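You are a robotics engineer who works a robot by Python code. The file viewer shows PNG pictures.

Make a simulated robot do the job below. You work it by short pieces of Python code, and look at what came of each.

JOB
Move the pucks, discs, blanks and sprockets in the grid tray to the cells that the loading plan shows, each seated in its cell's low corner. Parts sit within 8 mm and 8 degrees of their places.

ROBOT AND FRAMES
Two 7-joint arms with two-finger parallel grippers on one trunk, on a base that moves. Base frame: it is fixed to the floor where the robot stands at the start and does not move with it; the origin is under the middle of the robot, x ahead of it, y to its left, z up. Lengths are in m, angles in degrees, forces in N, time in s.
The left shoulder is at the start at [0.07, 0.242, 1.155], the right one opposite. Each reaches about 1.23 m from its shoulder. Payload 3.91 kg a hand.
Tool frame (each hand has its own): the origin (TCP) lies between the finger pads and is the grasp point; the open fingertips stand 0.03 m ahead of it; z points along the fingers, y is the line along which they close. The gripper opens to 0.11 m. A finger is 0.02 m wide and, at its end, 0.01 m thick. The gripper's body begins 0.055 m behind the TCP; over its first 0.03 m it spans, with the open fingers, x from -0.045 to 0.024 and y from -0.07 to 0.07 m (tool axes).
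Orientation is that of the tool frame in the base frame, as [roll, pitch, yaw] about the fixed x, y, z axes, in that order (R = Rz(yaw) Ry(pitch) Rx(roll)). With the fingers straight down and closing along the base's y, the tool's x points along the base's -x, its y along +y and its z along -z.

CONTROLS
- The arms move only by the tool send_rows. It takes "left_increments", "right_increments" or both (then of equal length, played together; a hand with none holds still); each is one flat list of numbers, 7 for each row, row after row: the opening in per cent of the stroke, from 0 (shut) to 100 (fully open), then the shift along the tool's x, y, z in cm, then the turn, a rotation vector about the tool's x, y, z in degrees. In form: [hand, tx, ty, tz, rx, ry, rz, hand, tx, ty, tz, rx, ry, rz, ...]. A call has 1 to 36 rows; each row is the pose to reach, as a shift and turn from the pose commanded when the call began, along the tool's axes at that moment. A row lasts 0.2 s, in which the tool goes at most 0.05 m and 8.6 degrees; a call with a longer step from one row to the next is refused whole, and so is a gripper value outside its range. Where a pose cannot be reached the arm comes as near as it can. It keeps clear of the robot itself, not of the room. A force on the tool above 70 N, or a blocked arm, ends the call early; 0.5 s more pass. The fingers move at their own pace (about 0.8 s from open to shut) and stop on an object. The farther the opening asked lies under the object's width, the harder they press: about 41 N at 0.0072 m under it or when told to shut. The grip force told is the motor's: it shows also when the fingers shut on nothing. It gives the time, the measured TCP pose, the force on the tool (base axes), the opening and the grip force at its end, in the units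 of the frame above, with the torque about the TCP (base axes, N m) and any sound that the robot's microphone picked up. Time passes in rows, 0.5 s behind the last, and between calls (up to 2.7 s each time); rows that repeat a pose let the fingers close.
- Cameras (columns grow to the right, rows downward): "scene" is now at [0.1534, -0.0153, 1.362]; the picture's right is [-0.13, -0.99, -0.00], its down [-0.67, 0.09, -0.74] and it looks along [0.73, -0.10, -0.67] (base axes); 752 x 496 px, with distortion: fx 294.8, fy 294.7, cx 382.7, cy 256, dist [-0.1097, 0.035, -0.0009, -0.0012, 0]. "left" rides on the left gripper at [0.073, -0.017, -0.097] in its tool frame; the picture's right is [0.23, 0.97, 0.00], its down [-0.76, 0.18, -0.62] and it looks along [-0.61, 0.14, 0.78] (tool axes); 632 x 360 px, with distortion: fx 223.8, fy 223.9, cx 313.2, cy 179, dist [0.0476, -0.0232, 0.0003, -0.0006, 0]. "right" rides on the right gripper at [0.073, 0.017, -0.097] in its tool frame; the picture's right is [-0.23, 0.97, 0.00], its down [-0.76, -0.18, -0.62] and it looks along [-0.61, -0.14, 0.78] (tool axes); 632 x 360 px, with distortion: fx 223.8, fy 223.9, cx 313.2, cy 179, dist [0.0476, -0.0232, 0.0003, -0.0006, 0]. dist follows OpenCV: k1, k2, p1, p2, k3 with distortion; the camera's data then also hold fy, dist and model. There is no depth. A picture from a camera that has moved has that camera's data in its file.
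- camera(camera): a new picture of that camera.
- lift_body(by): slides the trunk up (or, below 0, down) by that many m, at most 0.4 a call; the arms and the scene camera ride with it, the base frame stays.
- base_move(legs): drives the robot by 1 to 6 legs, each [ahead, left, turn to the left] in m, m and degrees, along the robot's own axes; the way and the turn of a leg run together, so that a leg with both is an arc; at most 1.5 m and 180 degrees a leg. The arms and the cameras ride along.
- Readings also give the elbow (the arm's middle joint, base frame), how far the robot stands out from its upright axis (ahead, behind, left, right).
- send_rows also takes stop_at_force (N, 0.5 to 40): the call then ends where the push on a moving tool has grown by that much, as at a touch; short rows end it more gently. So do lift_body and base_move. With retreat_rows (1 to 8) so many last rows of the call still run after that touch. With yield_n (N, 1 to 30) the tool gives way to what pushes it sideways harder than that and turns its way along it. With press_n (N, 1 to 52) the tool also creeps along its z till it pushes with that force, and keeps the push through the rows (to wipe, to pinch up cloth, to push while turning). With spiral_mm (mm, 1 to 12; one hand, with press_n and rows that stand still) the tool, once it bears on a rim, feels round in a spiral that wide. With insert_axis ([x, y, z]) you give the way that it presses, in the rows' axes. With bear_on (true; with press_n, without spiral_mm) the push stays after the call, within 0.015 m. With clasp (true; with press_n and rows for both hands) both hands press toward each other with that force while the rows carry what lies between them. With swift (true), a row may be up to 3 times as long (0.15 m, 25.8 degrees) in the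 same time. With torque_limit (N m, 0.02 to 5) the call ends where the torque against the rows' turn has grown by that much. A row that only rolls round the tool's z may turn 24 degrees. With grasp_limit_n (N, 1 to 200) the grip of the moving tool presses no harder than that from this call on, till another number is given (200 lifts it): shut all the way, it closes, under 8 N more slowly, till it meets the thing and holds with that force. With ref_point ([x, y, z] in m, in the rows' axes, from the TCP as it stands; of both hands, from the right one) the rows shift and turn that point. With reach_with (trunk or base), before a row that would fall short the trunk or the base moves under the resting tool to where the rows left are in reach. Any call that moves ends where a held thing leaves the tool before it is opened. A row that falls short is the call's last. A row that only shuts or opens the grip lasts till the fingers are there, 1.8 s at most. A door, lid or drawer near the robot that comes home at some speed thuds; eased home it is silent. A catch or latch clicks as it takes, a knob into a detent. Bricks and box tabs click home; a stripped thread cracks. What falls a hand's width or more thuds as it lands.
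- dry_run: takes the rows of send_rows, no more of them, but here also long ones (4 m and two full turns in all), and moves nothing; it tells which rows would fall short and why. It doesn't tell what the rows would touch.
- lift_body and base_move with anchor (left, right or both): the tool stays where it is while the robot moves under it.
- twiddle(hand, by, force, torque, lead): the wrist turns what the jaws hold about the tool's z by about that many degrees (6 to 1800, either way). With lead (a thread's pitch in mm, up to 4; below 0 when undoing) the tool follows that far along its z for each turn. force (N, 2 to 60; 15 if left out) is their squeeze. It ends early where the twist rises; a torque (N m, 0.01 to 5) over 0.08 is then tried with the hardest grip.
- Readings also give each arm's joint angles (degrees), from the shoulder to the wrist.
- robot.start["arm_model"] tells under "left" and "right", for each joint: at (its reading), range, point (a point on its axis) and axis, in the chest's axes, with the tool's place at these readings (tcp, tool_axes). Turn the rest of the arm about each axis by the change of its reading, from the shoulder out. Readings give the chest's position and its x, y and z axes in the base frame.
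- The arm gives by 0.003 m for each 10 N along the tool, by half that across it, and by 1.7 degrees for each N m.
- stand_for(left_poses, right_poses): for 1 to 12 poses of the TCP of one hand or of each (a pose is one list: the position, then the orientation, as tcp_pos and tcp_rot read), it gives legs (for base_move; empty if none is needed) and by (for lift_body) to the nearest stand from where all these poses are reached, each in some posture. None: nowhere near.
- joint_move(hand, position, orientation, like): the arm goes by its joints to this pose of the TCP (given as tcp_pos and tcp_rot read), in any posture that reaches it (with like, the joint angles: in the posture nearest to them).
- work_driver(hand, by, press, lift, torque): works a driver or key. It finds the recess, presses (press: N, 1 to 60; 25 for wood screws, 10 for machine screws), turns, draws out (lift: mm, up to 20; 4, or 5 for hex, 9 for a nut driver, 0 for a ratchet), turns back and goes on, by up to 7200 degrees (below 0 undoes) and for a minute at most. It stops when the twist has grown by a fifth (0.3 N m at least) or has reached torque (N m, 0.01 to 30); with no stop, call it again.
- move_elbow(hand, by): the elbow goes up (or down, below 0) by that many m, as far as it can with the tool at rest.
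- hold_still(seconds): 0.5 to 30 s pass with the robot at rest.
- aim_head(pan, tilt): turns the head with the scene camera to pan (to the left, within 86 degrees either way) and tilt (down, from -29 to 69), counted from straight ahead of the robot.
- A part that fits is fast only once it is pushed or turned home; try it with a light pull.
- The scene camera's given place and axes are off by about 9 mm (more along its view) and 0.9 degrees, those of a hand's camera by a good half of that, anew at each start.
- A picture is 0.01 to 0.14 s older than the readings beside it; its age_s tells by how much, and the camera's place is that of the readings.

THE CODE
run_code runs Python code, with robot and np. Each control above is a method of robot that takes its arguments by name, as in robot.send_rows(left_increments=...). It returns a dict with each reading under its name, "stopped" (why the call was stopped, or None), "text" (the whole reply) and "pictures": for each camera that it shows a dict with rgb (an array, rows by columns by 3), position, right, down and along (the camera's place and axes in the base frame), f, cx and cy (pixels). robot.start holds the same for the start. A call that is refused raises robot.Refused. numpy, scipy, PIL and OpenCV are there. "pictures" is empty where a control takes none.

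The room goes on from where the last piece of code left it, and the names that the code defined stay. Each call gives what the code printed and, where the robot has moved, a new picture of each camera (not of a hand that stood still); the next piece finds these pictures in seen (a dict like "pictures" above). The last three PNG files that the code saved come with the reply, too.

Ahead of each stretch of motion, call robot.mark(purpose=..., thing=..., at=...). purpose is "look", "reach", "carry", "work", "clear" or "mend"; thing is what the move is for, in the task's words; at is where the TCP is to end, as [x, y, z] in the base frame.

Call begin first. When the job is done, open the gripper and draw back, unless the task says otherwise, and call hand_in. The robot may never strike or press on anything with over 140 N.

Request:
begin()

```text
The code runs in /workdir/runs/start0.
time_s: 0.0
left_tcp_pos: [0.6379, 0.0721, 1.2693]
left_tcp_rot: [179.9, 0.1, -180.0]
left_wrist_force: [0.3, 1.0, 0.0]
left_ft_torque: [-0.01, 0.0, 0.01]
left_opening: 0.11
left_grip_force: 0.0
left_joint angles: [100.8, 34.2, -67.3, 110.0, -70.8, 113.1, -98.5]
left_elbow: [0.5243, 0.5179, 1.255]
right_tcp_pos: [0.6038, -0.4293, 1.2145]
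right_tcp_rot: [180.0, 0.0, -180.0]
right_wrist_force: [0.0, -0.7, -0.6]
right_ft_torque: [0.02, 0.0, -0.01]
right_opening: 0.1099
right_grip_force: 0.1
right_joint angles: [-12.8, 122.2, 25.1, 116.7, -58.1, 83.9, -144.2]
right_elbow: [0.171, -0.6913, 1.4423]
trunk travel left (down, up): [-0.6, 0.34]
robot x, y, heading: [0.0037, -0.0004, -0.0]
stands out: [0.689, 0.27, 0.606, 0.795]
chest position: [0.0091, -0.0021, 1.1537]
chest axes: [[1.0, 0.0, -0.008], [0.0, 1.0, 0.0021], [0.008, -0.0021, 1.0]]
head pan, tilt: [-7.7, 41.8]
at 0 s; pictures: scene, right, left
```

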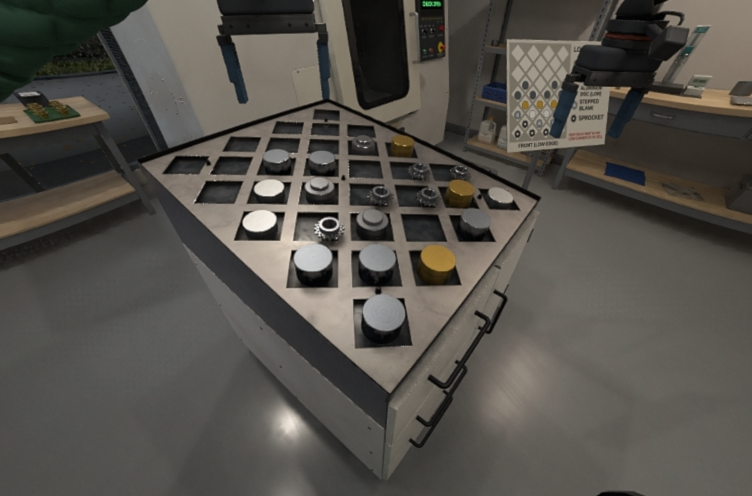

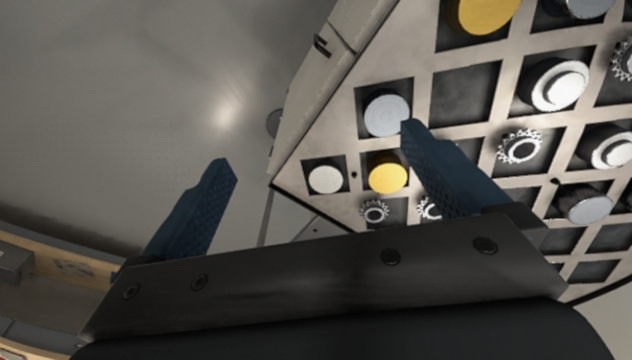

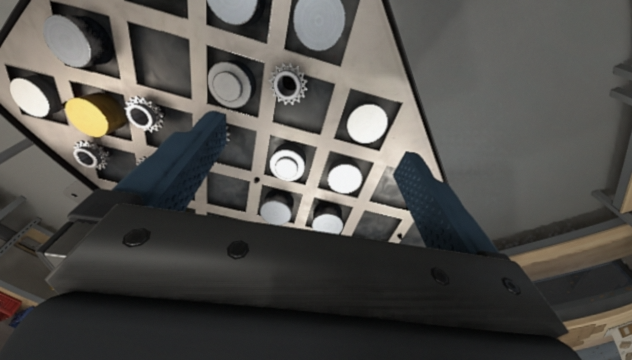

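```python
from PIL import Image
import cv2, json
print(robot.start.keys())
for k,v in robot.start.items():
    if k not in('pictures','text'): print(k,v)
P=robot.start['pictures']
for k,v in P.items():
    print(k,{a:b for a,b in v.items() if a!='rgb'})
im=P['scene']['rgb']
Image.fromarray(im[25:165,495:620]).resize((1000,1120),Image.LANCZOS).save('plan.png')
Image.fromarray(im[85:405,130:550]).resize((1680,1280),Image.LANCZOS).save('tray.png')
```

```text
dict_keys(['stopped', 'text', 'time_s', 'left_tcp_pos', 'left_tcp_rot', 'left_wrist_force', 'left_ft_torque', 'left_opening', 'left_grip_force', 'left_joint angles', 'left_elbow', 'right_tcp_pos', 'right_tcp_rot', 'right_wrist_force', 'right_ft_torque', 'right_opening', 'right_grip_force', 'right_joint angles', 'right_elbow', 'trunk travel left (down, up)', 'robot x, y, heading', 'stands out', 'chest position', 'chest axes', 'head pan, tilt', 'pictures', 'arm_model'])
stopped None
time_s 0.0
left_tcp_pos [0.6379, 0.0721, 1.2693]
left_tcp_rot [179.9, 0.1, -180.0]
left_wrist_force [0.3, 1.0, 0.0]
left_ft_torque [-0.01, 0.0, 0.01]
left_opening 0.11
left_grip_force 0.0
left_joint angles [100.8, 34.2, -67.3, 110.0, -70.8, 113.1, -98.5]
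left_elbow [0.5243, 0.5179, 1.255]
right_tcp_pos [0.6038, -0.4293, 1.2145]
right_tcp_rot [180.0, 0.0, -180.0]
right_wrist_force [0.0, -0.7, -0.6]
right_ft_torque [0.02, 0.0, -0.01]
right_opening 0.1099
right_grip_force 0.1
right_joint angles [-12.8, 122.2, 25.1, 116.7, -58.1, 83.9, -144.2]
right_elbow [0.171, -0.6913, 1.4423]
trunk travel left (down, up) [-0.6, 0.34]
robot x, y, heading [0.0037, -0.0004, -0.0]
stands out [0.689, 0.27, 0.606, 0.795]
chest position [0.0091, -0.0021, 1.1537]
chest axes [[1.0, 0.0, -0.008], [0.0, 1.0, 0.0021], [0.008, -0.0021, 1.0]]
head pan, tilt [-7.7, 41.8]
arm_model {'left': {'at': [100.77, 34.24, -67.29, 110.01, -70.85, 113.13, -98.46], 'range': [[-66.0, 170.0], [-23.0, 147.0], [-147.0, 147.0], [2.0, 144.0], [-164.0, 164.0], [-115.0, 115.0], [-172.0, 172.0]], 'point': [[0.0607, 0.1582, 0.0009], [0.0607, 0.2449, 0.0007], [0.1923, 0.3362, 0.0267], [0.5153, 0.5211, 0.105], [0.5699, 0.386, 0.1802], [0.6142, 0.0776, 0.3152], [0.615, 0.0775, 0.2602]], 'axis': [[0.0, -1.0, 0.0021], [-0.1947, 0.002, 0.9809], [-0.8108, -0.563, -0.1598], [0.3927, -0.3209, -0.8619], [-0.1303, 0.9083, -0.3976], [0.9888, 0.1483, 0.0146], [-0.0153, 0.003, 0.9999]], 'slides': [False, False, False, False, False, False, False], 'tcp': [0.6171, 0.0771, 0.1252], 'tool_axes': [[-0.9999, -0.0012, -0.0153], [-0.0012, 1.0, -0.0031], [0.0153, -0.003, -0.9999]]}, 'right': {'at': [-12.83, 122.18, 25.06, 116.69, -58.07, 83.93, -144.21], 'range': [[-66.0, 170.0], [-23.0, 147.0], [-147.0, 147.0], [2.0, 144.0], [-164.0, 164.0], [-115.0, 115.0], [-172.0, 172.0]], 'point': [[0.0607, -0.1535, 0.0015], [0.0607, -0.2401, 0.0017], [0.0792, -0.3773, 0.0864], [0.1581, -0.6889, 0.2897], [0.307, -0.6203, 0.2944], [0.5812, -0.4229, 0.2621], [0.5821, -0.4231, 0.2071]], 'axis': [[0.0, -1.0, 0.0021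], [-0.9768, 0.0005, 0.2142], [0.1141, -0.8453, 0.5219], [-0.2495, 0.4841, 0.8387], [0.8079, 0.5815, -0.0954], [-0.585, 0.8109, -0.0116], [0.0153, -0.0032, -0.9999]], 'slides': [False, False, False, False, False, False, False], 'tcp': [0.5841, -0.4235, 0.0721], 'tool_axes': [[-0.9999, -0.0003, -0.0153], [-0.0003, 1.0, -0.0032], [0.0153, -0.0032, -0.9999]]}}
scene {'position': array([ 0.1534, -0.0153,  1.362 ]), 'right': array([-0.1341, -0.991 , -0.001 ]), 'down': array([-0.6667,  0.0909, -0.7398]), 'along': array([ 0.7332, -0.0985, -0.6729]), 'f': 294.8, 'cx': 382.7, 'cy': 256.0, 'fy': 294.7, 'dist': array([-0.1097,  0.035 , -0.0009, -0.0012,  0.    ]), 'model': 'radial', 'age_s': 0.021}
right {'position': array([ 0.5306, -0.4108,  1.3109]), 'right': array([0.2276, 0.9737, 0.001 ]), 'down': array([ 0.7624, -0.1788,  0.6219]), 'along': array([ 0.6057, -0.1408, -0.7831]), 'f': 223.8, 'cx': 313.2, 'cy': 179.0, 'fy': 223.9, 'dist': array([ 0.0476, -0.0232,  0.0003, -0.0006,  0.    ]), 'model': 'radial', 'age_s': 0.026}
left {'position': array([0.5632, 0.0553, 1.3662]), 'right': array([-0.2263,  0.9741,  0.0011]), 'down': array([0.7614, 0.1761, 0.6239]), 'along': array([ 0.6075,  0.1421, -0.7815]), 'f': 223.8, 'cx': 313.2, 'cy': 179.0, 'fy': 223.9, 'dist': array([ 0.0476, -0.0232,  0.0003, -0.0006,  0.    ]), 'model': 'radial', 'age_s': 0.031}
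at 0 s; pictures: plan.png, tray.png
```

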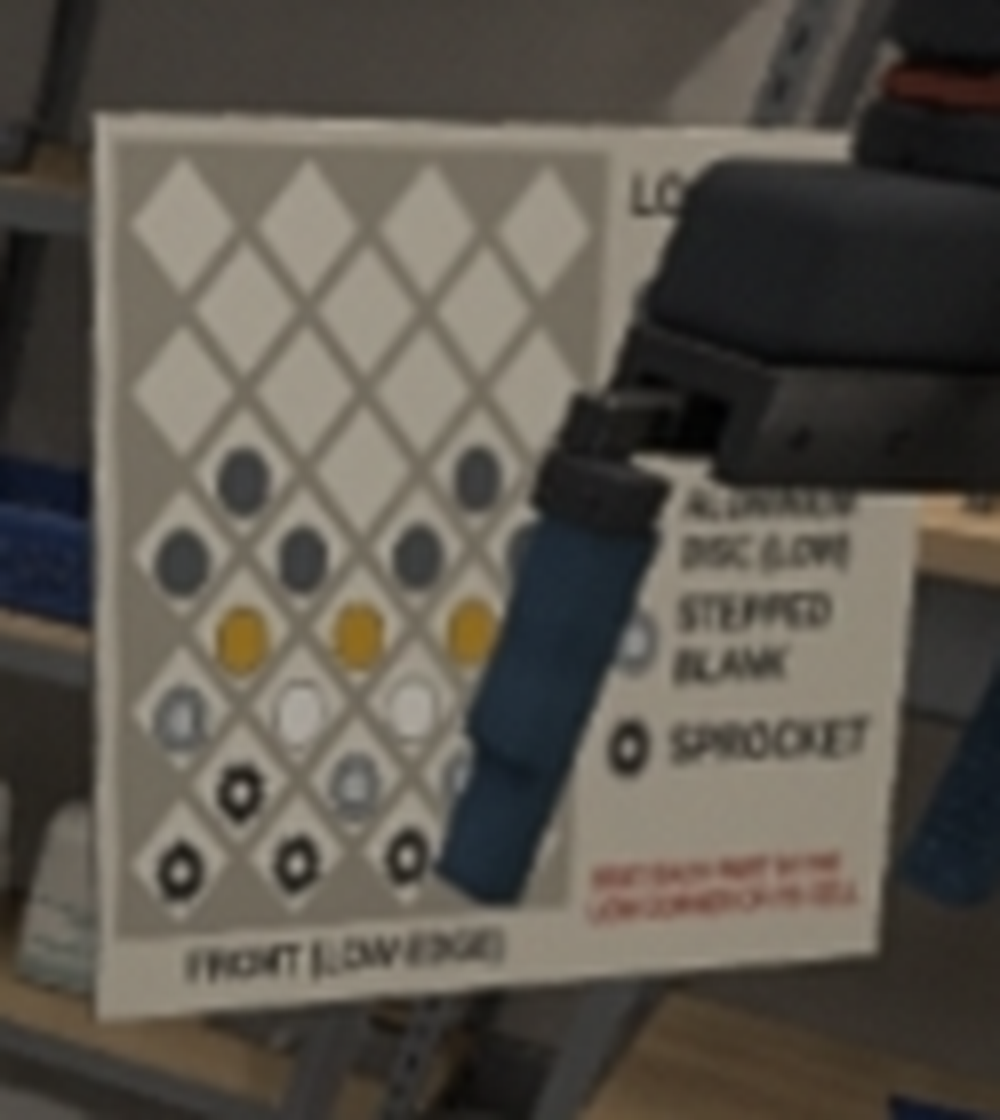

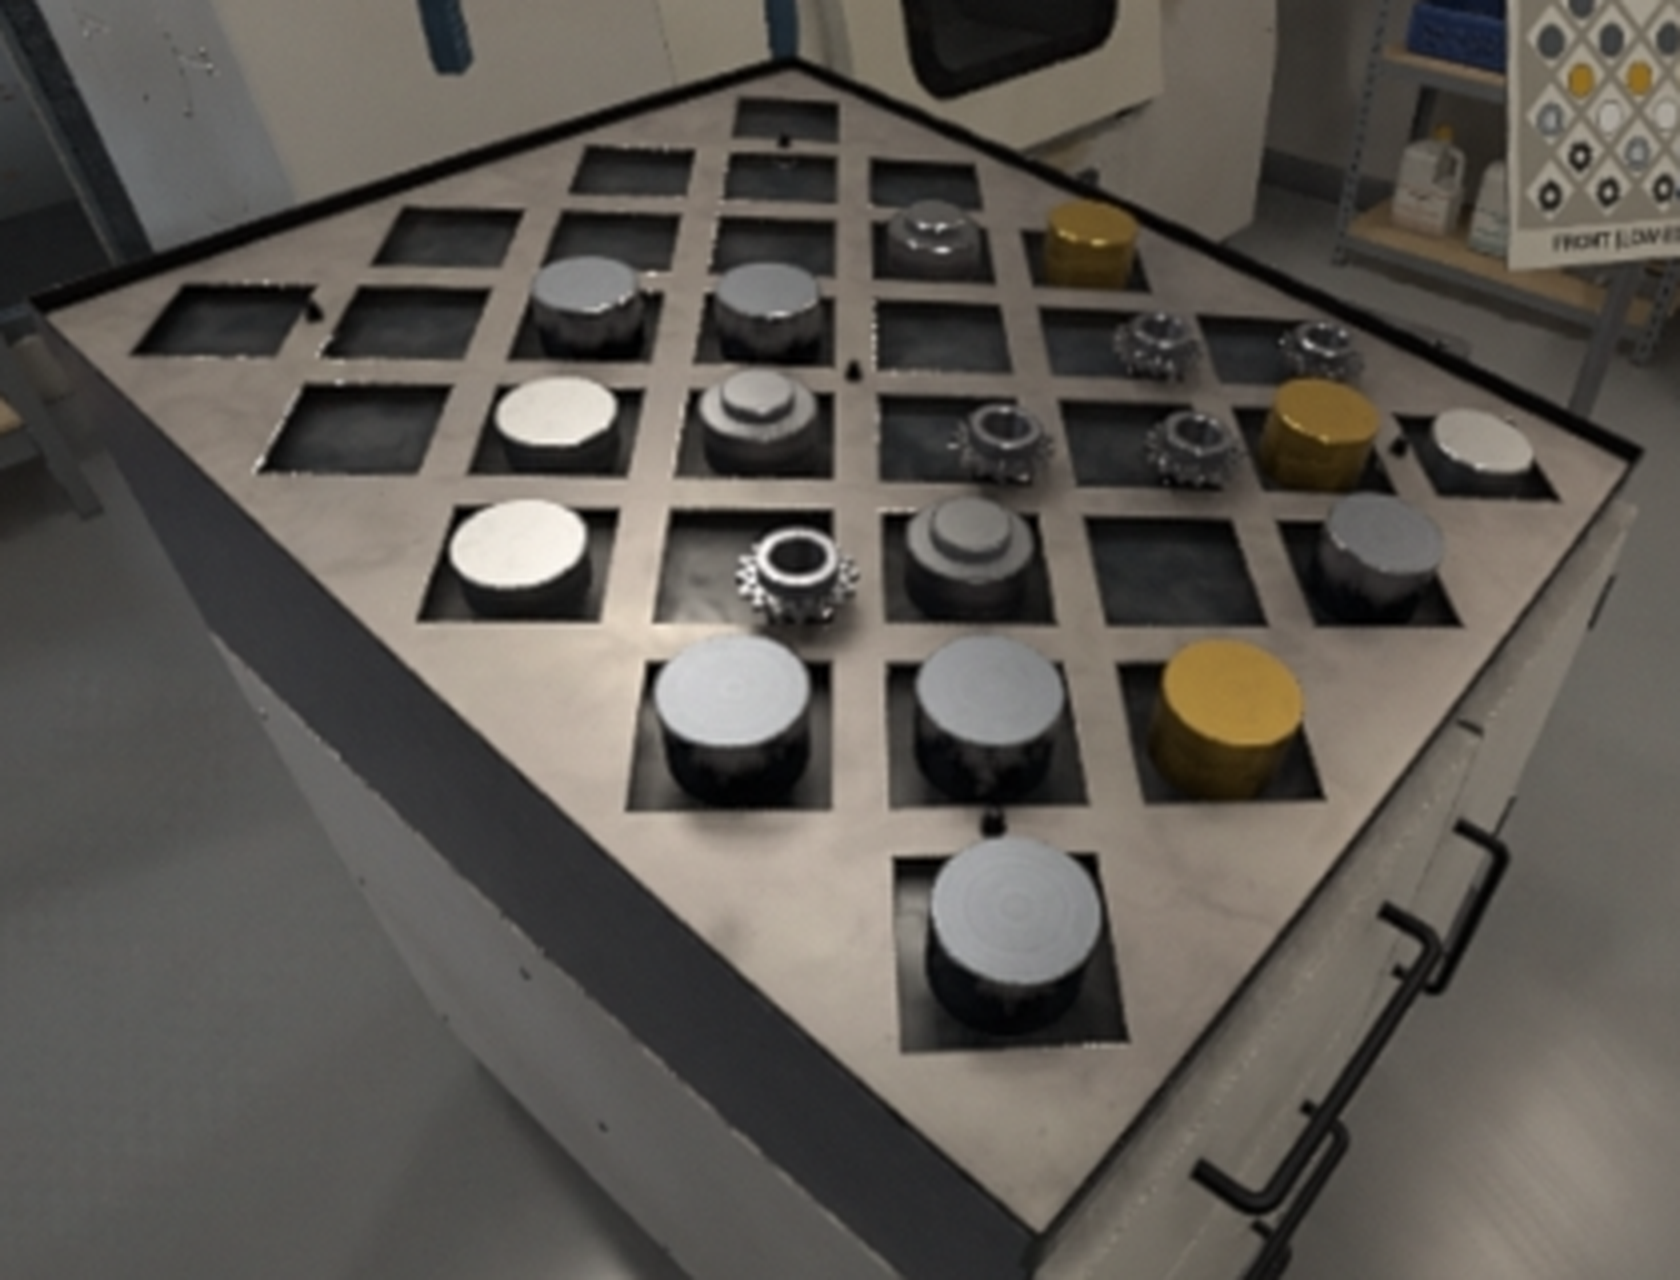

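```python
def up(im,box,s,name,gam=1.0):
    x0,y0,x1,y1=box
    a=im[y0:y1,x0:x1].astype(np.float32)/255
    a=(a**gam*255).astype(np.uint8)
    Image.fromarray(a).resize(((x1-x0)*s,(y1-y0)*s),Image.BICUBIC).save(name)
up(P['left']['rgb'],(0,0,450,260),4,'l.png',0.8)
up(P['right']['rgb'],(260,0,632,310),4,'r.png',0.8)
up(P['scene']['rgb'],(290,130,530,260),7,'s.png',0.7)
```

```text
at 0 s; pictures: l.png, r.png, s.png
```

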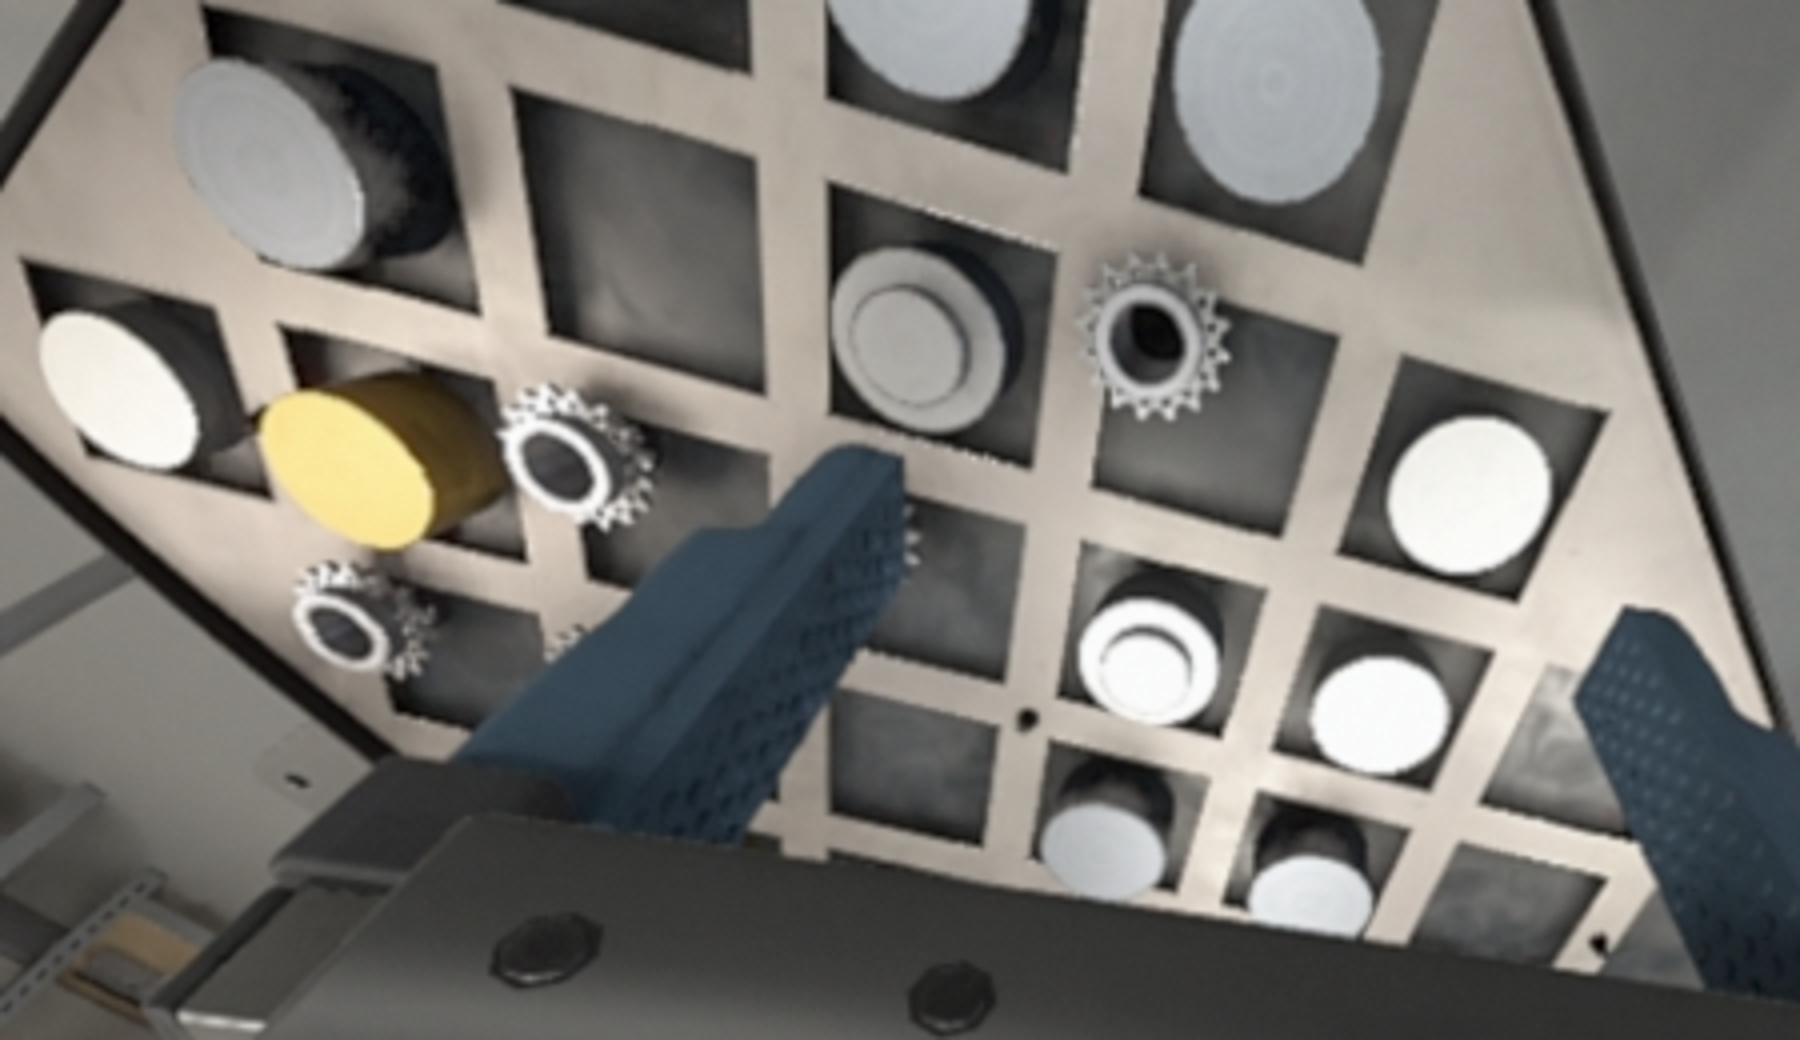

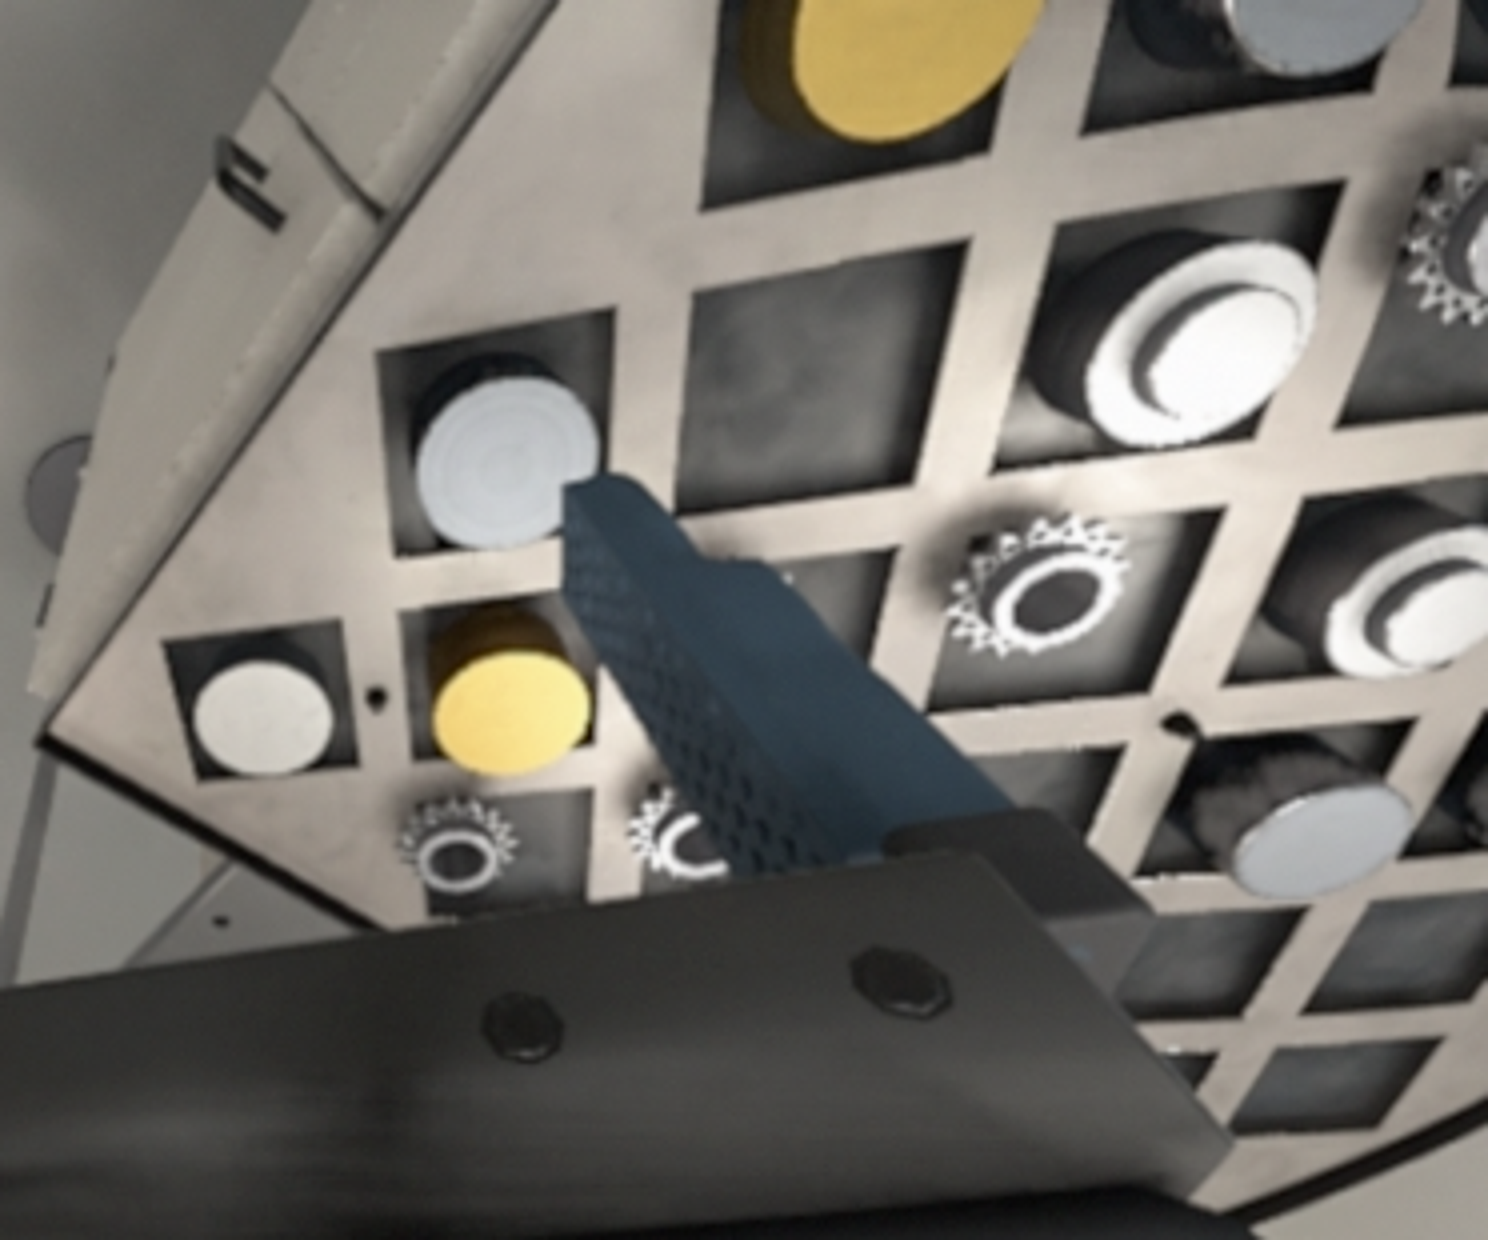

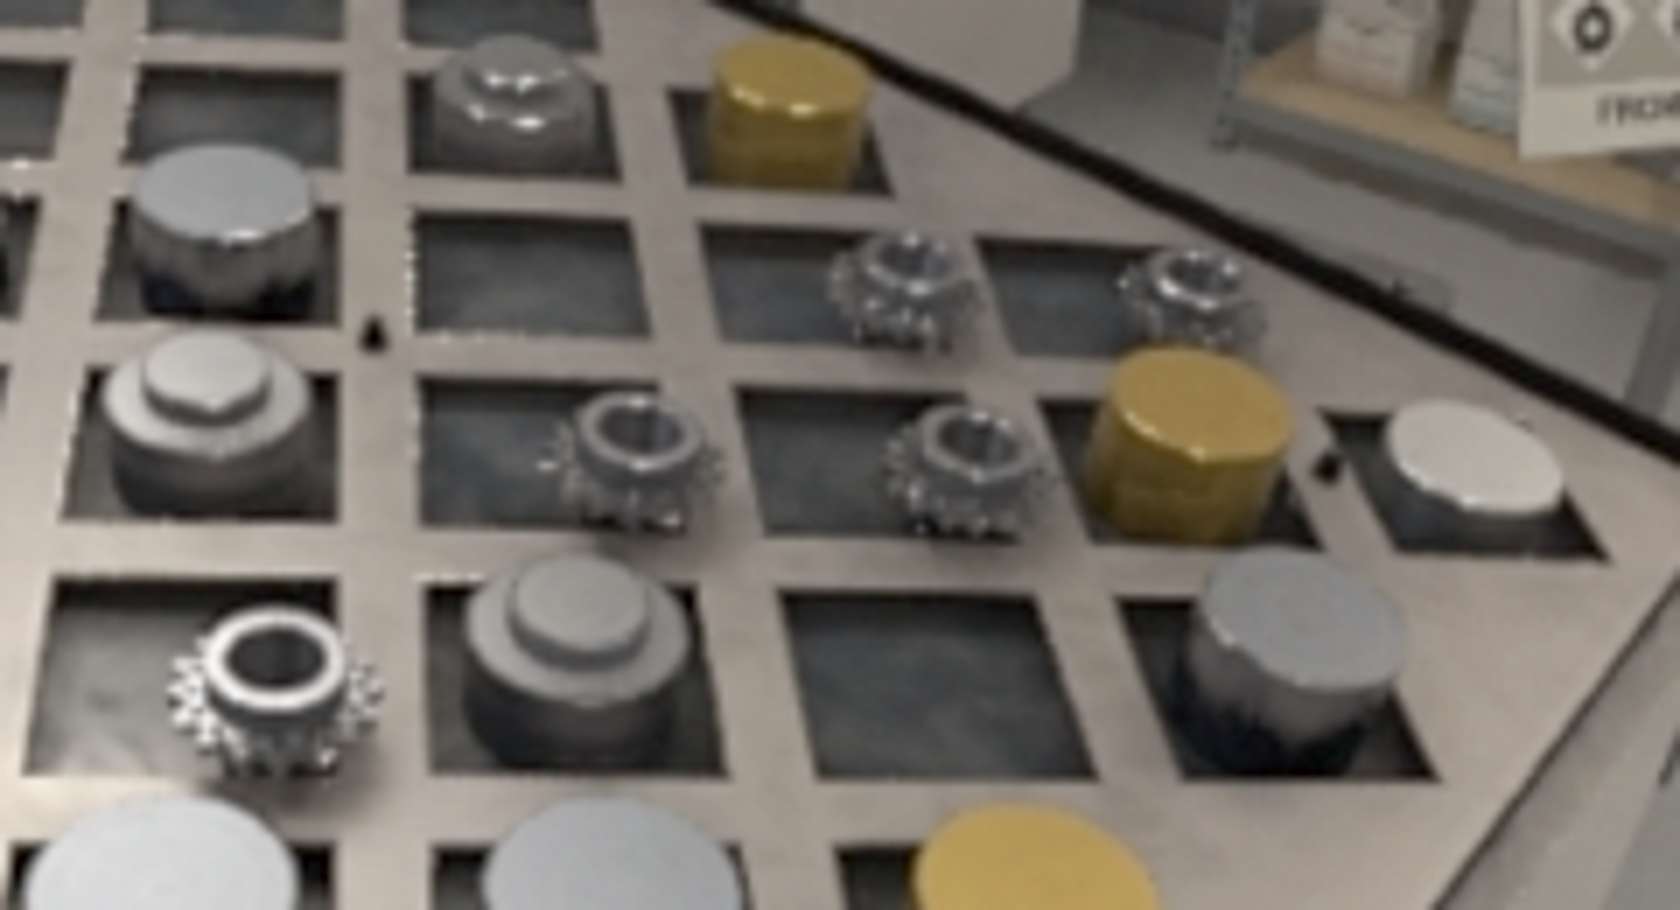

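```python
from scipy.spatial.transform import Rotation as Rot
from scipy.optimize import least_squares
from scipy.ndimage import map_coordinates, gaussian_filter
np.set_printoptions(precision=4,suppress=True,linewidth=150)
def camRp(c,d=None):
    R=np.array([c['right'],c['down'],c['along']]).T
    U,_,Vt=np.linalg.svd(R); R=U@Vt
    p=np.array(c['position'],float)
    if d is not None:
        p=p+R@d[:3]; R=R@Rot.from_rotvec(d[3:6]).as_matrix()
    return R,p
def proj(c,X,d=None):
    R,p=camRp(c,d)
    Y=(np.atleast_2d(X)-p)@R
    x=Y[:,0]/Y[:,2]; y=Y[:,1]/Y[:,2]
    k1,k2,p1,p2,k3=c['dist']; r2=x*x+y*y
    f=1+k1*r2+k2*r2**2+k3*r2**3
    xd=x*f+2*p1*x*y+p2*(r2+2*x*x); yd=y*f+p1*(r2+2*y*y)+2*p2*x*y
    return np.c_[c['f']*xd+c['cx'],c.get('fy',c['f'])*yd+c['cy']]
def ray(c,uv,d=None):
    R,p=camRp(c,d)
    K=np.array([[c['f'],0,c['cx']],[0,c.get('fy',c['f']),c['cy']],[0,0,1]])
    q=cv2.undistortPointsIter(np.array(uv,float).reshape(-1,1,2),K,np.array(c['dist']),None,None,(3,50,1e-9)).reshape(-1,2)
    D=np.c_[q,np.ones(len(q))]@R.T
    return p,D/np.linalg.norm(D,axis=1)[:,None]
obs={'scene':((130,85),{
(0,0):dict(H=(893,856),E=(1098,853),L=(1130,1042),W=(902,1052)),
(0,2):dict(H=(645,662),E=(832,661),L=(832,809),W=(626,811)),
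(1,1):dict(H=(887,664),L=(1088,804),W=(890,807)),
(2,0):dict(H=(1117,663),L=(1326,799),W=(1144,801)),
(0,4):dict(H=(453,506),E=(621,508),L=(601,621),W=(417,621)),
(1,3):dict(H=(668,510),E=(833,510),W=(652,623)),
(2,2):dict(H=(882,514),L=(1056,624),W=(885,624)),
(3,1):dict(H=(1085,517),E=(1236,519),L=(1267,625),W=(1107,626)),
(4,0):dict(H=(1277,521),L=(1464,626),W=(1313,626)),
(0,6):dict(H=(305,383),E=(455,386),L=(418,473),W=(258,473)),
(0,8):dict(H=(182,284),E=(317,286),L=(277,357),W=(131,355)),
(1,7):dict(H=(362,287),E=(494,290),L=(466,359),W=(322,357)),
(4,4):dict(H=(874,301),E=(998,304),L=(1013,374),W=(877,370)),
(6,0):dict(H=(1395,415),L=(1560,500),W=(1437,496)),
(6,8):dict(H=(738,99),E=(838,102),L=(838,142),W=(732,138)),
(2,8):dict(H=(403,207),E=(524,210),L=(503,267),W=(371,264))}),
'left':((0,0),{
(3,1):dict(L=(511,86),W=(757,157),H=(767,396),E=(548,335)),
(2,2):dict(L=(827,179),W=(1059,253),H=(1033,469),E=(830,413)),
(1,3):dict(W=(1340,335),H=(1284,537),E=(1093,487)),
(0,4):dict(L=(1402,354),W=(1611,412),H=(1519,603),E=(1338,552)),
(4,0):dict(L=(201,5),W=(437,66),H=(481,315)),
(6,0):dict(L=(21,257),W=(214,306)),
(0,2):dict(E=(1139,197),H=(1363,267)),
(1,1):dict(E=(827,98),H=(1068,175)),
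(2,4):dict(L=(1081,540),W=(1268,589),H=(1229,738)),
(1,5):dict(L=(1322,604),W=(1494,652),H=(1427,789),E=(1275,752)),
(4,4):dict(L=(831,686),W=(1000,725),H=(982,846),E=(829,812))}),
'right':((260,0),{
(4,0):dict(L=(376,351),W=(617,307),E=(395,559)),
(3,1):dict(L=(693,293),W=(972,237),H=(915,485),E=(674,514)),
(2,2):dict(L=(1057,223),W=(1348,178),E=(989,476)),
(6,0):dict(L=(163,640),W=(343,619),H=(359,766),E=(198,783)),
(2,0):dict(E=(699,212),H=(990,153)),
(1,1):dict(E=(1081,135)),
(3,3):dict(W=(1220,510),H=(1150,692),E=(926,714))})}
CO=dict(L=(0,-1),E=(1,0),H=(0,1),W=(-1,0))
# g: origin(3), yaw, tilt, side-tilt, au, av, hu, hv
def trayR(g): return Rot.from_euler('ZXY',[g[3],g[4],g[5]]).as_matrix()
def T2B(g,q): return np.atleast_2d(q)@trayR(g).T+g[:3]
def B2T(g,X): return (np.atleast_2d(X)-g[:3])@trayR(g)
def corner(g,c,k): return np.array([c[0]*g[6]+CO[k][0]*g[8],c[1]*g[7]+CO[k][1]*g[9],0])
names=['scene','left','right']
def res(x):
    g=x[:10]; r=[]
    for n,nm in enumerate(names):
        d=x[10+6*n:16+6*n]; off,o=obs[nm]
        Q=[];U=[]
        for c,dd in o.items():
            for k,uv in dd.items():
                Q.append(corner(g,c,k));U.append((np.array(uv)+.5)/4-.5+off)
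        r.append(((proj(P[nm],T2B(g,np.array(Q)),d)-np.array(U))/0.5).ravel())
        s=1 if nm=='scene' else .55
        r.append(d[:3]/(0.006*s)); r.append(d[3:]/(np.radians(0.6)*s))
    return np.concatenate(r)
x0=np.r_[0.45,-0.05,0.95,np.radians(-50),np.radians(10),0,0.08,0.08,0.06,0.06,np.zeros(18)]
s=least_squares(res,x0,x_scale=0.01)
g=s.x[:10]; print(g[:3],np.degrees(g[3:6]),g[6:]); print(s.x[10:].reshape(3,6)); print(np.sqrt(np.mean(s.fun**2)))
print(np.sqrt(np.diag(np.linalg.inv(s.jac.T@s.jac)))[:10])
D={nm:s.x[10+6*n:16+6*n] for n,nm in enumerate(names)}
cells=[(i,j) for j in range(9) for i in range(7) if (i+j)%2==0]
for c in cells: print(c,T2B(g,[c[0]*g[6],c[1]*g[7],0])[0])
print(trayR(g))
```

```text
[ 0.4631 -0.0525  0.9056] [-46.502    7.3153  -0.2182] [0.0912 0.0912 0.07   0.0701]
[[-0.005   0.0028  0.0007 -0.0103  0.0043 -0.0114]
 [-0.002   0.0011  0.0011 -0.003  -0.0028  0.0009]
 [-0.0004 -0.0008 -0.0018  0.0015  0.0072 -0.0014]]
0.7983030924935025
[0.0028 0.0028 0.0044 0.0036 0.004  0.004  0.0008 0.0008 0.0006 0.0006]
(0, 0) [ 0.4631 -0.0525  0.9056]
(2, 0) [ 0.5886 -0.1849  0.9063]
(4, 0) [ 0.7141 -0.3172  0.9069]
(6, 0) [ 0.8395 -0.4496  0.9076]
(1, 1) [ 0.5914 -0.0565  0.9175]
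(3, 1) [ 0.7169 -0.1888  0.9182]
(5, 1) [ 0.8424 -0.3212  0.9189]
(0, 2) [0.5943 0.072  0.9288]
(2, 2) [ 0.7198 -0.0604  0.9295]
(4, 2) [ 0.8453 -0.1928  0.9302]
(6, 2) [ 0.9707 -0.3251  0.9309]
(1, 3) [0.7226 0.068  0.9407]
(3, 3) [ 0.8481 -0.0643  0.9414]
(5, 3) [ 0.9736 -0.1967  0.9421]
(0, 4) [0.7255 0.1964 0.952 ]
(2, 4) [0.851  0.0641 0.9527]
(4, 4) [ 0.9764 -0.0683  0.9534]
(6, 4) [ 1.1019 -0.2006  0.9541]
(1, 5) [0.8538 0.1925 0.964 ]
(3, 5) [0.9793 0.0601 0.9646]
(5, 5) [ 1.1048 -0.0722  0.9653]
(0, 6) [0.8567 0.3209 0.9752]
(2, 6) [0.9822 0.1886 0.9759]
(4, 6) [1.1076 0.0562 0.9766]
(6, 6) [ 1.2331 -0.0761  0.9773]
(1, 7) [0.985  0.317  0.9872]
(3, 7) [1.1105 0.1846 0.9879]
(5, 7) [1.236  0.0523 0.9885]
(0, 8) [0.9879 0.4454 0.9984]
(2, 8) [1.1133 0.3131 0.9991]
(4, 8) [1.2388 0.1807 0.9998]
(6, 8) [1.3643 0.0483 1.0005]
[[ 0.688   0.7195 -0.095 ]
 [-0.7257  0.6827 -0.0849]
 [ 0.0038  0.1273  0.9919]]
at 0 s; pictures: none, as the robot has not moved
```

```python
def gray(c,sig=0.6):
    return gaussian_filter(c['rgb'].astype(float).mean(2),sig)
def samp(G,uv): return map_coordinates(G,[uv[...,1],uv[...,0]],order=3 if False else 1,mode='nearest')
def cell_edge_pts(g,cs,n=9):
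    out=[]
    ks=['L','E','H','W']
    for c in cs:
        for a in range(4):
            for t in np.linspace(.08,.92,n): out.append((c[0],c[1],a,t))
    return np.array(out)
CA=np.array([CO[k] for k in 'LEHW'],float)
def edgeQ(g,E):
    a=E[:,2].astype(int); t=E[:,3:4]
    q=(CA[a]*(1-t)+CA[(a+1)%4]*t)*g[8:10]+E[:,:2]*g[6:8]
    tan=(CA[(a+1)%4]-CA[a]); tan=tan/np.linalg.norm(tan,axis=1)[:,None]
    out=np.c_[tan[:,1],-tan[:,0]]
    z=np.zeros((len(E),1))
    return np.c_[q,z],np.c_[tan,z],np.c_[out,z]
def find_edges(c,g,d,cs=None,w=2.5,minc=35):
    G=gray(c); E=cell_edge_pts(g,cs or cells)
    Q,T,O=edgeQ(g,E)
    R,p=camRp(c,d); Y=(T2B(g,Q)-p)@R
    ok=(Y[:,2]>0.03)&(np.hypot(Y[:,0],Y[:,1])/Y[:,2]<1.7)
    E,Q,T,O=E[ok],Q[ok],T[ok],O[ok]
    u=proj(c,T2B(g,Q),d); t=proj(c,T2B(g,Q+T*.001),d)-u; o=proj(c,T2B(g,Q+O*.001),d)-u
    t/=np.linalg.norm(t,axis=1)[:,None]; nn=np.c_[t[:,1],-t[:,0]]; nn*=np.sign((nn*o).sum(1))[:,None]
    H,W=G.shape
    ok=(u[:,0]>6)&(u[:,0]<W-7)&(u[:,1]>6)&(u[:,1]<H-7)
    E,u,t,nn=E[ok],u[ok],t[ok],nn[ok]
    ss=np.arange(-w-2,w+2.01,.25)
    pr=sum(samp(G,u[:,None]+nn[:,None]*ss[None,:,None]+t[:,None]*k) for k in(-1,0,1))/3
    gr=np.zeros_like(pr); gr[:,2:-2]=pr[:,4:]-pr[:,:-4]; gr[:,:8]=0; gr[:,-8:]=0
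    k=gr.argmax(1); I=np.arange(len(k))
    k=np.clip(k,8,len(ss)-9)
    con=pr[I,k+8]-pr[I,k-8]
    ww=np.stack([np.clip(gr[I,k+j]-.5*gr[I,k],0,None) for j in range(-4,5)],1)
    sp=ss[k]+(ww*np.arange(-4,5)*.25).sum(1)/(ww.sum(1)+1e-9)
    uo=u+nn*(sp[:,None]+2.5)
    col=np.stack([samp(c['rgb'][...,ch].astype(float),uo) for ch in range(3)],1)
    rb=(col[:,0]-col[:,2])/(col.mean(1)+1)
    ok=(con>minc)&(np.abs(sp)<w-.2)&(rb>0.04)&(rb<0.35)
    return E[ok],(u+nn*sp[:,None])[ok],nn[ok]
def fit_all(views,x0,gprior=None):
    # views: list of (camdict,camindex,(E,U,N))
    def r(x):
        g=x[:10]; out=[]
        for c,n,(E,U,N) in views:
            d=x[10+6*n:16+6*n]
            out.append((((proj(c,T2B(g,edgeQ(g,E)[0]),d)-U)*N).sum(1)-x[28+n])/0.5)
        return np.concatenate(out)
    def rr(x):
        e=r(x); e=np.sign(e)*np.sqrt(np.log1p(e*e))
        pr=[]
        for n in range(3):
            s=1 if n==0 else .55; d=x[10+6*n:16+6*n]
            pr+=[d[:3]/(0.006*s),d[3:]/(np.radians(0.6)*s)]
        return np.concatenate([e]+pr+[x[28:31]/0.5])
    s=least_squares(rr,x0,x_scale=np.r_[np.ones(28)*.01,1,1,1])
    return s,r(s.x)*.5
x=np.r_[s.x,0,0,0]
for it in range(2):
    views=[(P[nm],n,find_edges(P[nm],x[:10],x[10+6*n:16+6*n])) for n,nm in enumerate(names)]
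    s2,e=fit_all(views,x); x=s2.x
g=x[:10]; D={nm:x[10+6*n:16+6*n] for n,nm in enumerate(names)}
print([len(v[2][0]) for v in views],np.median(np.abs(e)))
print(g[:3],np.degrees(g[3:6]),g[6:]); print(x[10:28].reshape(3,6),x[28:])
def tri(lst):
    A=np.zeros((3,3));b=np.zeros(3)
    for c,uv,d in lst:
        p,v=ray(c,uv,d); v=v[0]; M=np.eye(3)-np.outer(v,v); A+=M;b+=M@p
    return np.linalg.solve(A,b)
def px(nm,uv): return (np.array(uv)+.5)/4-.5+obs[nm][0]
pts={'st40':((4,0),dict(scene=(1382,545),left=(268,165),right=(507,462))),
'al60':((6,0),dict(scene=(1483,442),left=(120,390),right=(263,716))),
'br51':((5,1),dict(scene=(1324,408),left=(347,468),right=(511,712))),
'boss22':((2,2),dict(scene=(971,525),left=(908,347),right=(1226,355))),
'sh22':((2,2),dict(scene=(969,545),left=(919,340),right=(1202,343))),
'sp13':((1,3),dict(scene=(797,555),left=(1147,337))),
'sp33':((3,3),dict(scene=(1005,425),right=(1058,600))),
'sp62':((6,2),dict(scene=(1323,340),left=(340,632),right=(456,860))),
'al04':((0,4),dict(scene=(519,543),left=(1469,494))),
'st02':((0,2),dict(scene=(732,690),left=(1277,80)))}
for k,(c,o) in pts.items():
    X=tri([(P[nm],px(nm,uv),D[nm]) for nm,uv in o.items()])
    print(k,(B2T(g,X)[0]-[c[0]*g[6],c[1]*g[7],0])*1000)
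```

```text
[958, 537, 411] 0.11044717610512333
[ 0.4631 -0.0529  0.9055] [-46.5183   7.4093  -0.231 ] [0.0912 0.0911 0.0715 0.0714]
[[-0.0045  0.003   0.0011 -0.0099  0.0049 -0.0104]
 [-0.0018  0.0013  0.0009 -0.0023 -0.0028  0.0009]
 [-0.0004 -0.0009 -0.0017  0.001   0.0072 -0.0015]] [0.2281 0.2279 0.2767]
st40 [-1.1378 -1.9242 29.4006]
al60 [-0.9286 -0.398  13.3287]
br51 [-2.3818 -0.7383 35.7055]
boss22 [-0.2968 -1.2418 33.3913]
sh22 [-1.2604 -1.9741 20.0221]
sp13 [ -2.2227 -45.4943  36.8709]
sp33 [ -0.9442 -43.3703  33.6472]
sp62 [  0.7575 -42.5698  30.8527]
al04 [-0.8663 -2.1861 16.1127]
st02 [-0.4904 -2.0038 34.1851]
at 0 s; pictures: none, as the robot has not moved
```

```python
def circ(g,c,du,dv,h,r,n=72):
    a=np.linspace(0,2*np.pi,n,endpoint=False)
    return T2B(g,np.c_[c[0]*g[6]+du+r*np.cos(a),c[1]*g[7]+dv+r*np.sin(a),np.full(n,h)])
def rgbf(c,sig=0.6): return [gaussian_filter(c['rgb'][...,k].astype(float),sig) for k in range(3)]
def fit_circle(vs,g,c,p0,free=(0,1,2,3),w=2.5,its=3,signed=True):
    p=np.array(p0,float); free=list(free)
    for it in range(its):
        ob=[]
        for cam,d in vs:
            G=gray(cam); u=proj(cam,circ(g,c,*p),d)
            t=np.roll(u,-1,0)-np.roll(u,1,0); t/=np.linalg.norm(t,axis=1)[:,None]
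            nn=np.c_[t[:,1],-t[:,0]]; nn*=np.sign((nn*(u-u.mean(0))).sum(1))[:,None]
            ss=np.arange(-w-1,w+1.01,.25); pr=samp(G,u[:,None]+nn[:,None]*ss[None,:,None])
            gr=np.zeros_like(pr); gr[:,2:-2]=pr[:,:-4]-pr[:,4:]
            if not signed: gr=np.abs(gr)
            k=np.clip(gr.argmax(1),4,len(ss)-5); I=np.arange(len(k))
            ww=np.stack([np.clip(gr[I,k+j]-.5*gr[I,k],0,None) for j in range(-4,5)],1)
            sp=ss[k]+(ww*np.arange(-4,5)*.25).sum(1)/(ww.sum(1)+1e-9)
            H,W=G.shape
            ok=(gr[I,k]>10)&(np.abs(sp)<w-.2)&(u[:,0]>3)&(u[:,0]<W-4)&(u[:,1]>3)&(u[:,1]<H-4)
            ob.append((cam,d,ok,u+nn*sp[:,None],nn))
        def r(y):
            q=p.copy(); q[free]=y
            return np.concatenate([(((proj(cam,circ(g,c,*q),d)-U)*N).sum(1)+0.2)[ok] for cam,d,ok,U,N in ob])
        s=least_squares(r,p[free],loss='cauchy',f_scale=.3,x_scale=.001); p[free]=s.x
    return p,len(s.fun),np.median(np.abs(s.fun))
V={nm:(P[nm],D[nm]) for nm in names}
for k,c,p0,vv in [('st',(4,0),(0,-.002,.031,.044),'slr'),('st',(0,2),(0,-.002,.033,.044),'sl'),('st',(1,1),(0,-.002,.033,.044),'sl'),('st',(3,5),(0,-.002,.033,.044),'slr'),('st',(0,0),(0,-.002,.033,.044),'s'),
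  ('al',(6,0),(0,-.002,.015,.044),'slr'),('al',(0,4),(0,-.002,.015,.044),'sl'),('al',(1,5),(0,-.002,.015,.044),'sl'),
  ('br',(5,1),(0,-.002,.035,.044),'slr'),('br',(2,0),(0,-.002,.035,.044),'sr'),
  ('sh',(2,2),(0,-.002,.020,.044),'slr'),('sh',(2,4),(0,-.002,.020,.044),'sl'),('boss',(2,2),(0,-.002,.033,.024),'slr'),('boss',(2,4),(0,-.002,.033,.024),'sl'),
  ('sp',(1,3),(0,-.044,.034,.021),'sl'),('sp',(3,3),(0,-.044,.034,.021),'sr'),('sp',(6,2),(0,-.044,.034,.021),'slr'),('sp',(4,2),(0,-.044,.034,.021),'sl')]:
    vs=[V[nm] for nm in names if nm[0] in vv]
    best=None
    for rr_ in (p0[3],p0[3]-.003,p0[3]-.006):
        o=fit_circle(vs,g,c,p0[:3]+(rr_,),free=(0,1,2,3) if len(vs)>1 else (0,1,3))
        if best is None or o[1]/(o[2]+.2)>best[1]/(best[2]+.2): best=o
    print(k,c,np.round(best[0]*1000,1),best[1:])
```

```text
st (4, 0) [ 0.1 -0.8 34.1 36.8] (153, np.float64(0.25500440099883515))
st (0, 2) [ 0.  -1.5 35.1 37. ] (110, np.float64(0.12067089090228286))
st (1, 1) [ 0.8 -0.7 33.1 36.5] (82, np.float64(0.156403346301527))
st (3, 5) [ 1.6 -1.2 33.  36.7] (182, np.float64(0.20056370713544708))
st (0, 0) [ 1.2 -0.7 33.  37. ] (63, np.float64(0.1498623506071708))
al (6, 0) [ 0.5  0.3 14.5 37.1] (216, np.float64(0.15093904556227195))
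al (0, 4) [ 0.3  0.2 14.7 37.1] (144, np.float64(0.08893673362794077))
al (1, 5) [ 0.2 -0.1 14.7 37. ] (144, np.float64(0.1014875149743889))
br (5, 1) [ 0.3 -0.2 34.8 37. ] (169, np.float64(0.13848099983897227))
br (2, 0) [-2.4 -2.1 35.3 37.1] (67, np.float64(0.07208606483891261))
sh (2, 2) [ 0.3 -0.9 22.4 36.8] (204, np.float64(0.17838047336769738))
sh (2, 4) [-0.3 -1.5 23.4 36.7] (133, np.float64(0.14356509204477724))
boss (2, 2) [ 0.1 -1.2 33.2 21.7] (170, np.float64(0.20130805285420267))
boss (2, 4) [-1.7 -2.8 35.2 20.4] (104, np.float64(0.1687001539202714))
numpy/_core/fromnumeric.py:3860: RuntimeWarning: Mean of empty slice.
  return _methods._mean(a, axis=axis, dtype=dtype,
numpy/_core/_methods.py:144: RuntimeWarning: invalid value encountered in scalar divide
  ret = ret.dtype.type(ret / rcount)
sp (1, 3) [ -0.3 -43.1  34.4  21.7] (135, np.float64(0.16485736113645752))
sp (3, 3) [ -0.1 -42.4  32.7  22.7] (124, np.float64(0.16192642733022167))
sp (6, 2) [  1.2 -42.6  32.3  22.9] (181, np.float64(0.22655279540040874))
sp (4, 2) [  1.1 -43.   32.4  22.9] (121, np.float64(0.22869932340164173))
at 0 s; pictures: none, as the robot has not moved
```

```python
def crop(cam,ctr,hw,s,gam=.5,polys=(),d=None):
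    x0=int(ctr[0]-hw);y0=int(ctr[1]-hw)
    im=np.pad(cam['rgb'],((200,200),(200,200),(0,0)))[y0+200:y0+200+2*hw,x0+200:x0+200+2*hw]
    a=((im/255.)**gam*255).astype(np.uint8)
    a=cv2.resize(a,None,fx=s,fy=s,interpolation=cv2.INTER_CUBIC)
    for X,col in polys:
        u=(proj(cam,X,d)-[x0,y0]+.5)*s-.5
        for q in u: cv2.circle(a,(int(round(q[0])),int(round(q[1]))),1,col,-1)
    return a
def cc(c,du=0,dv=0,h=0): return T2B(g,[c[0]*g[6]+du,c[1]*g[7]+dv,h])[0]
def tile(ims,n):
    while len(ims)%n: ims.append(np.zeros_like(ims[0]))
    return np.vstack([np.hstack(ims[k:k+n]) for k in range(0,len(ims),n)])
fr=[robot.camera(camera='scene')['pictures']['scene'] for _ in range(8)]
S=dict(fr[0]); S['rgb']=np.mean([f['rgb'] for f in fr],0).round().astype(np.uint8)
fr=[robot.camera(camera='left')['pictures']['left'] for _ in range(8)]
L_=dict(fr[0]); L_['rgb']=np.mean([f['rgb'] for f in fr],0).round().astype(np.uint8)
fr=[robot.camera(camera='right')['pictures']['right'] for _ in range(8)]
R_=dict(fr[0]); R_['rgb']=np.mean([f['rgb'] for f in fr],0).round().astype(np.uint8)
ims=[]
for cam,nm,c in [(S,'scene',(0,0)),(S,'scene',(2,0)),(S,'scene',(1,3)),(S,'scene',(3,1)),(L_,'left',(3,1)),(L_,'left',(4,0)),(R_,'right',(2,2)),(R_,'right',(3,3)),(L_,'left',(4,2))]:
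    ims.append(crop(cam,proj(cam,cc(c,h=.01),D[nm])[0],44,6,.45))
Image.fromarray(tile(ims,3)).save('z.png')
```

```text
at 0 s; pictures: z.png
```

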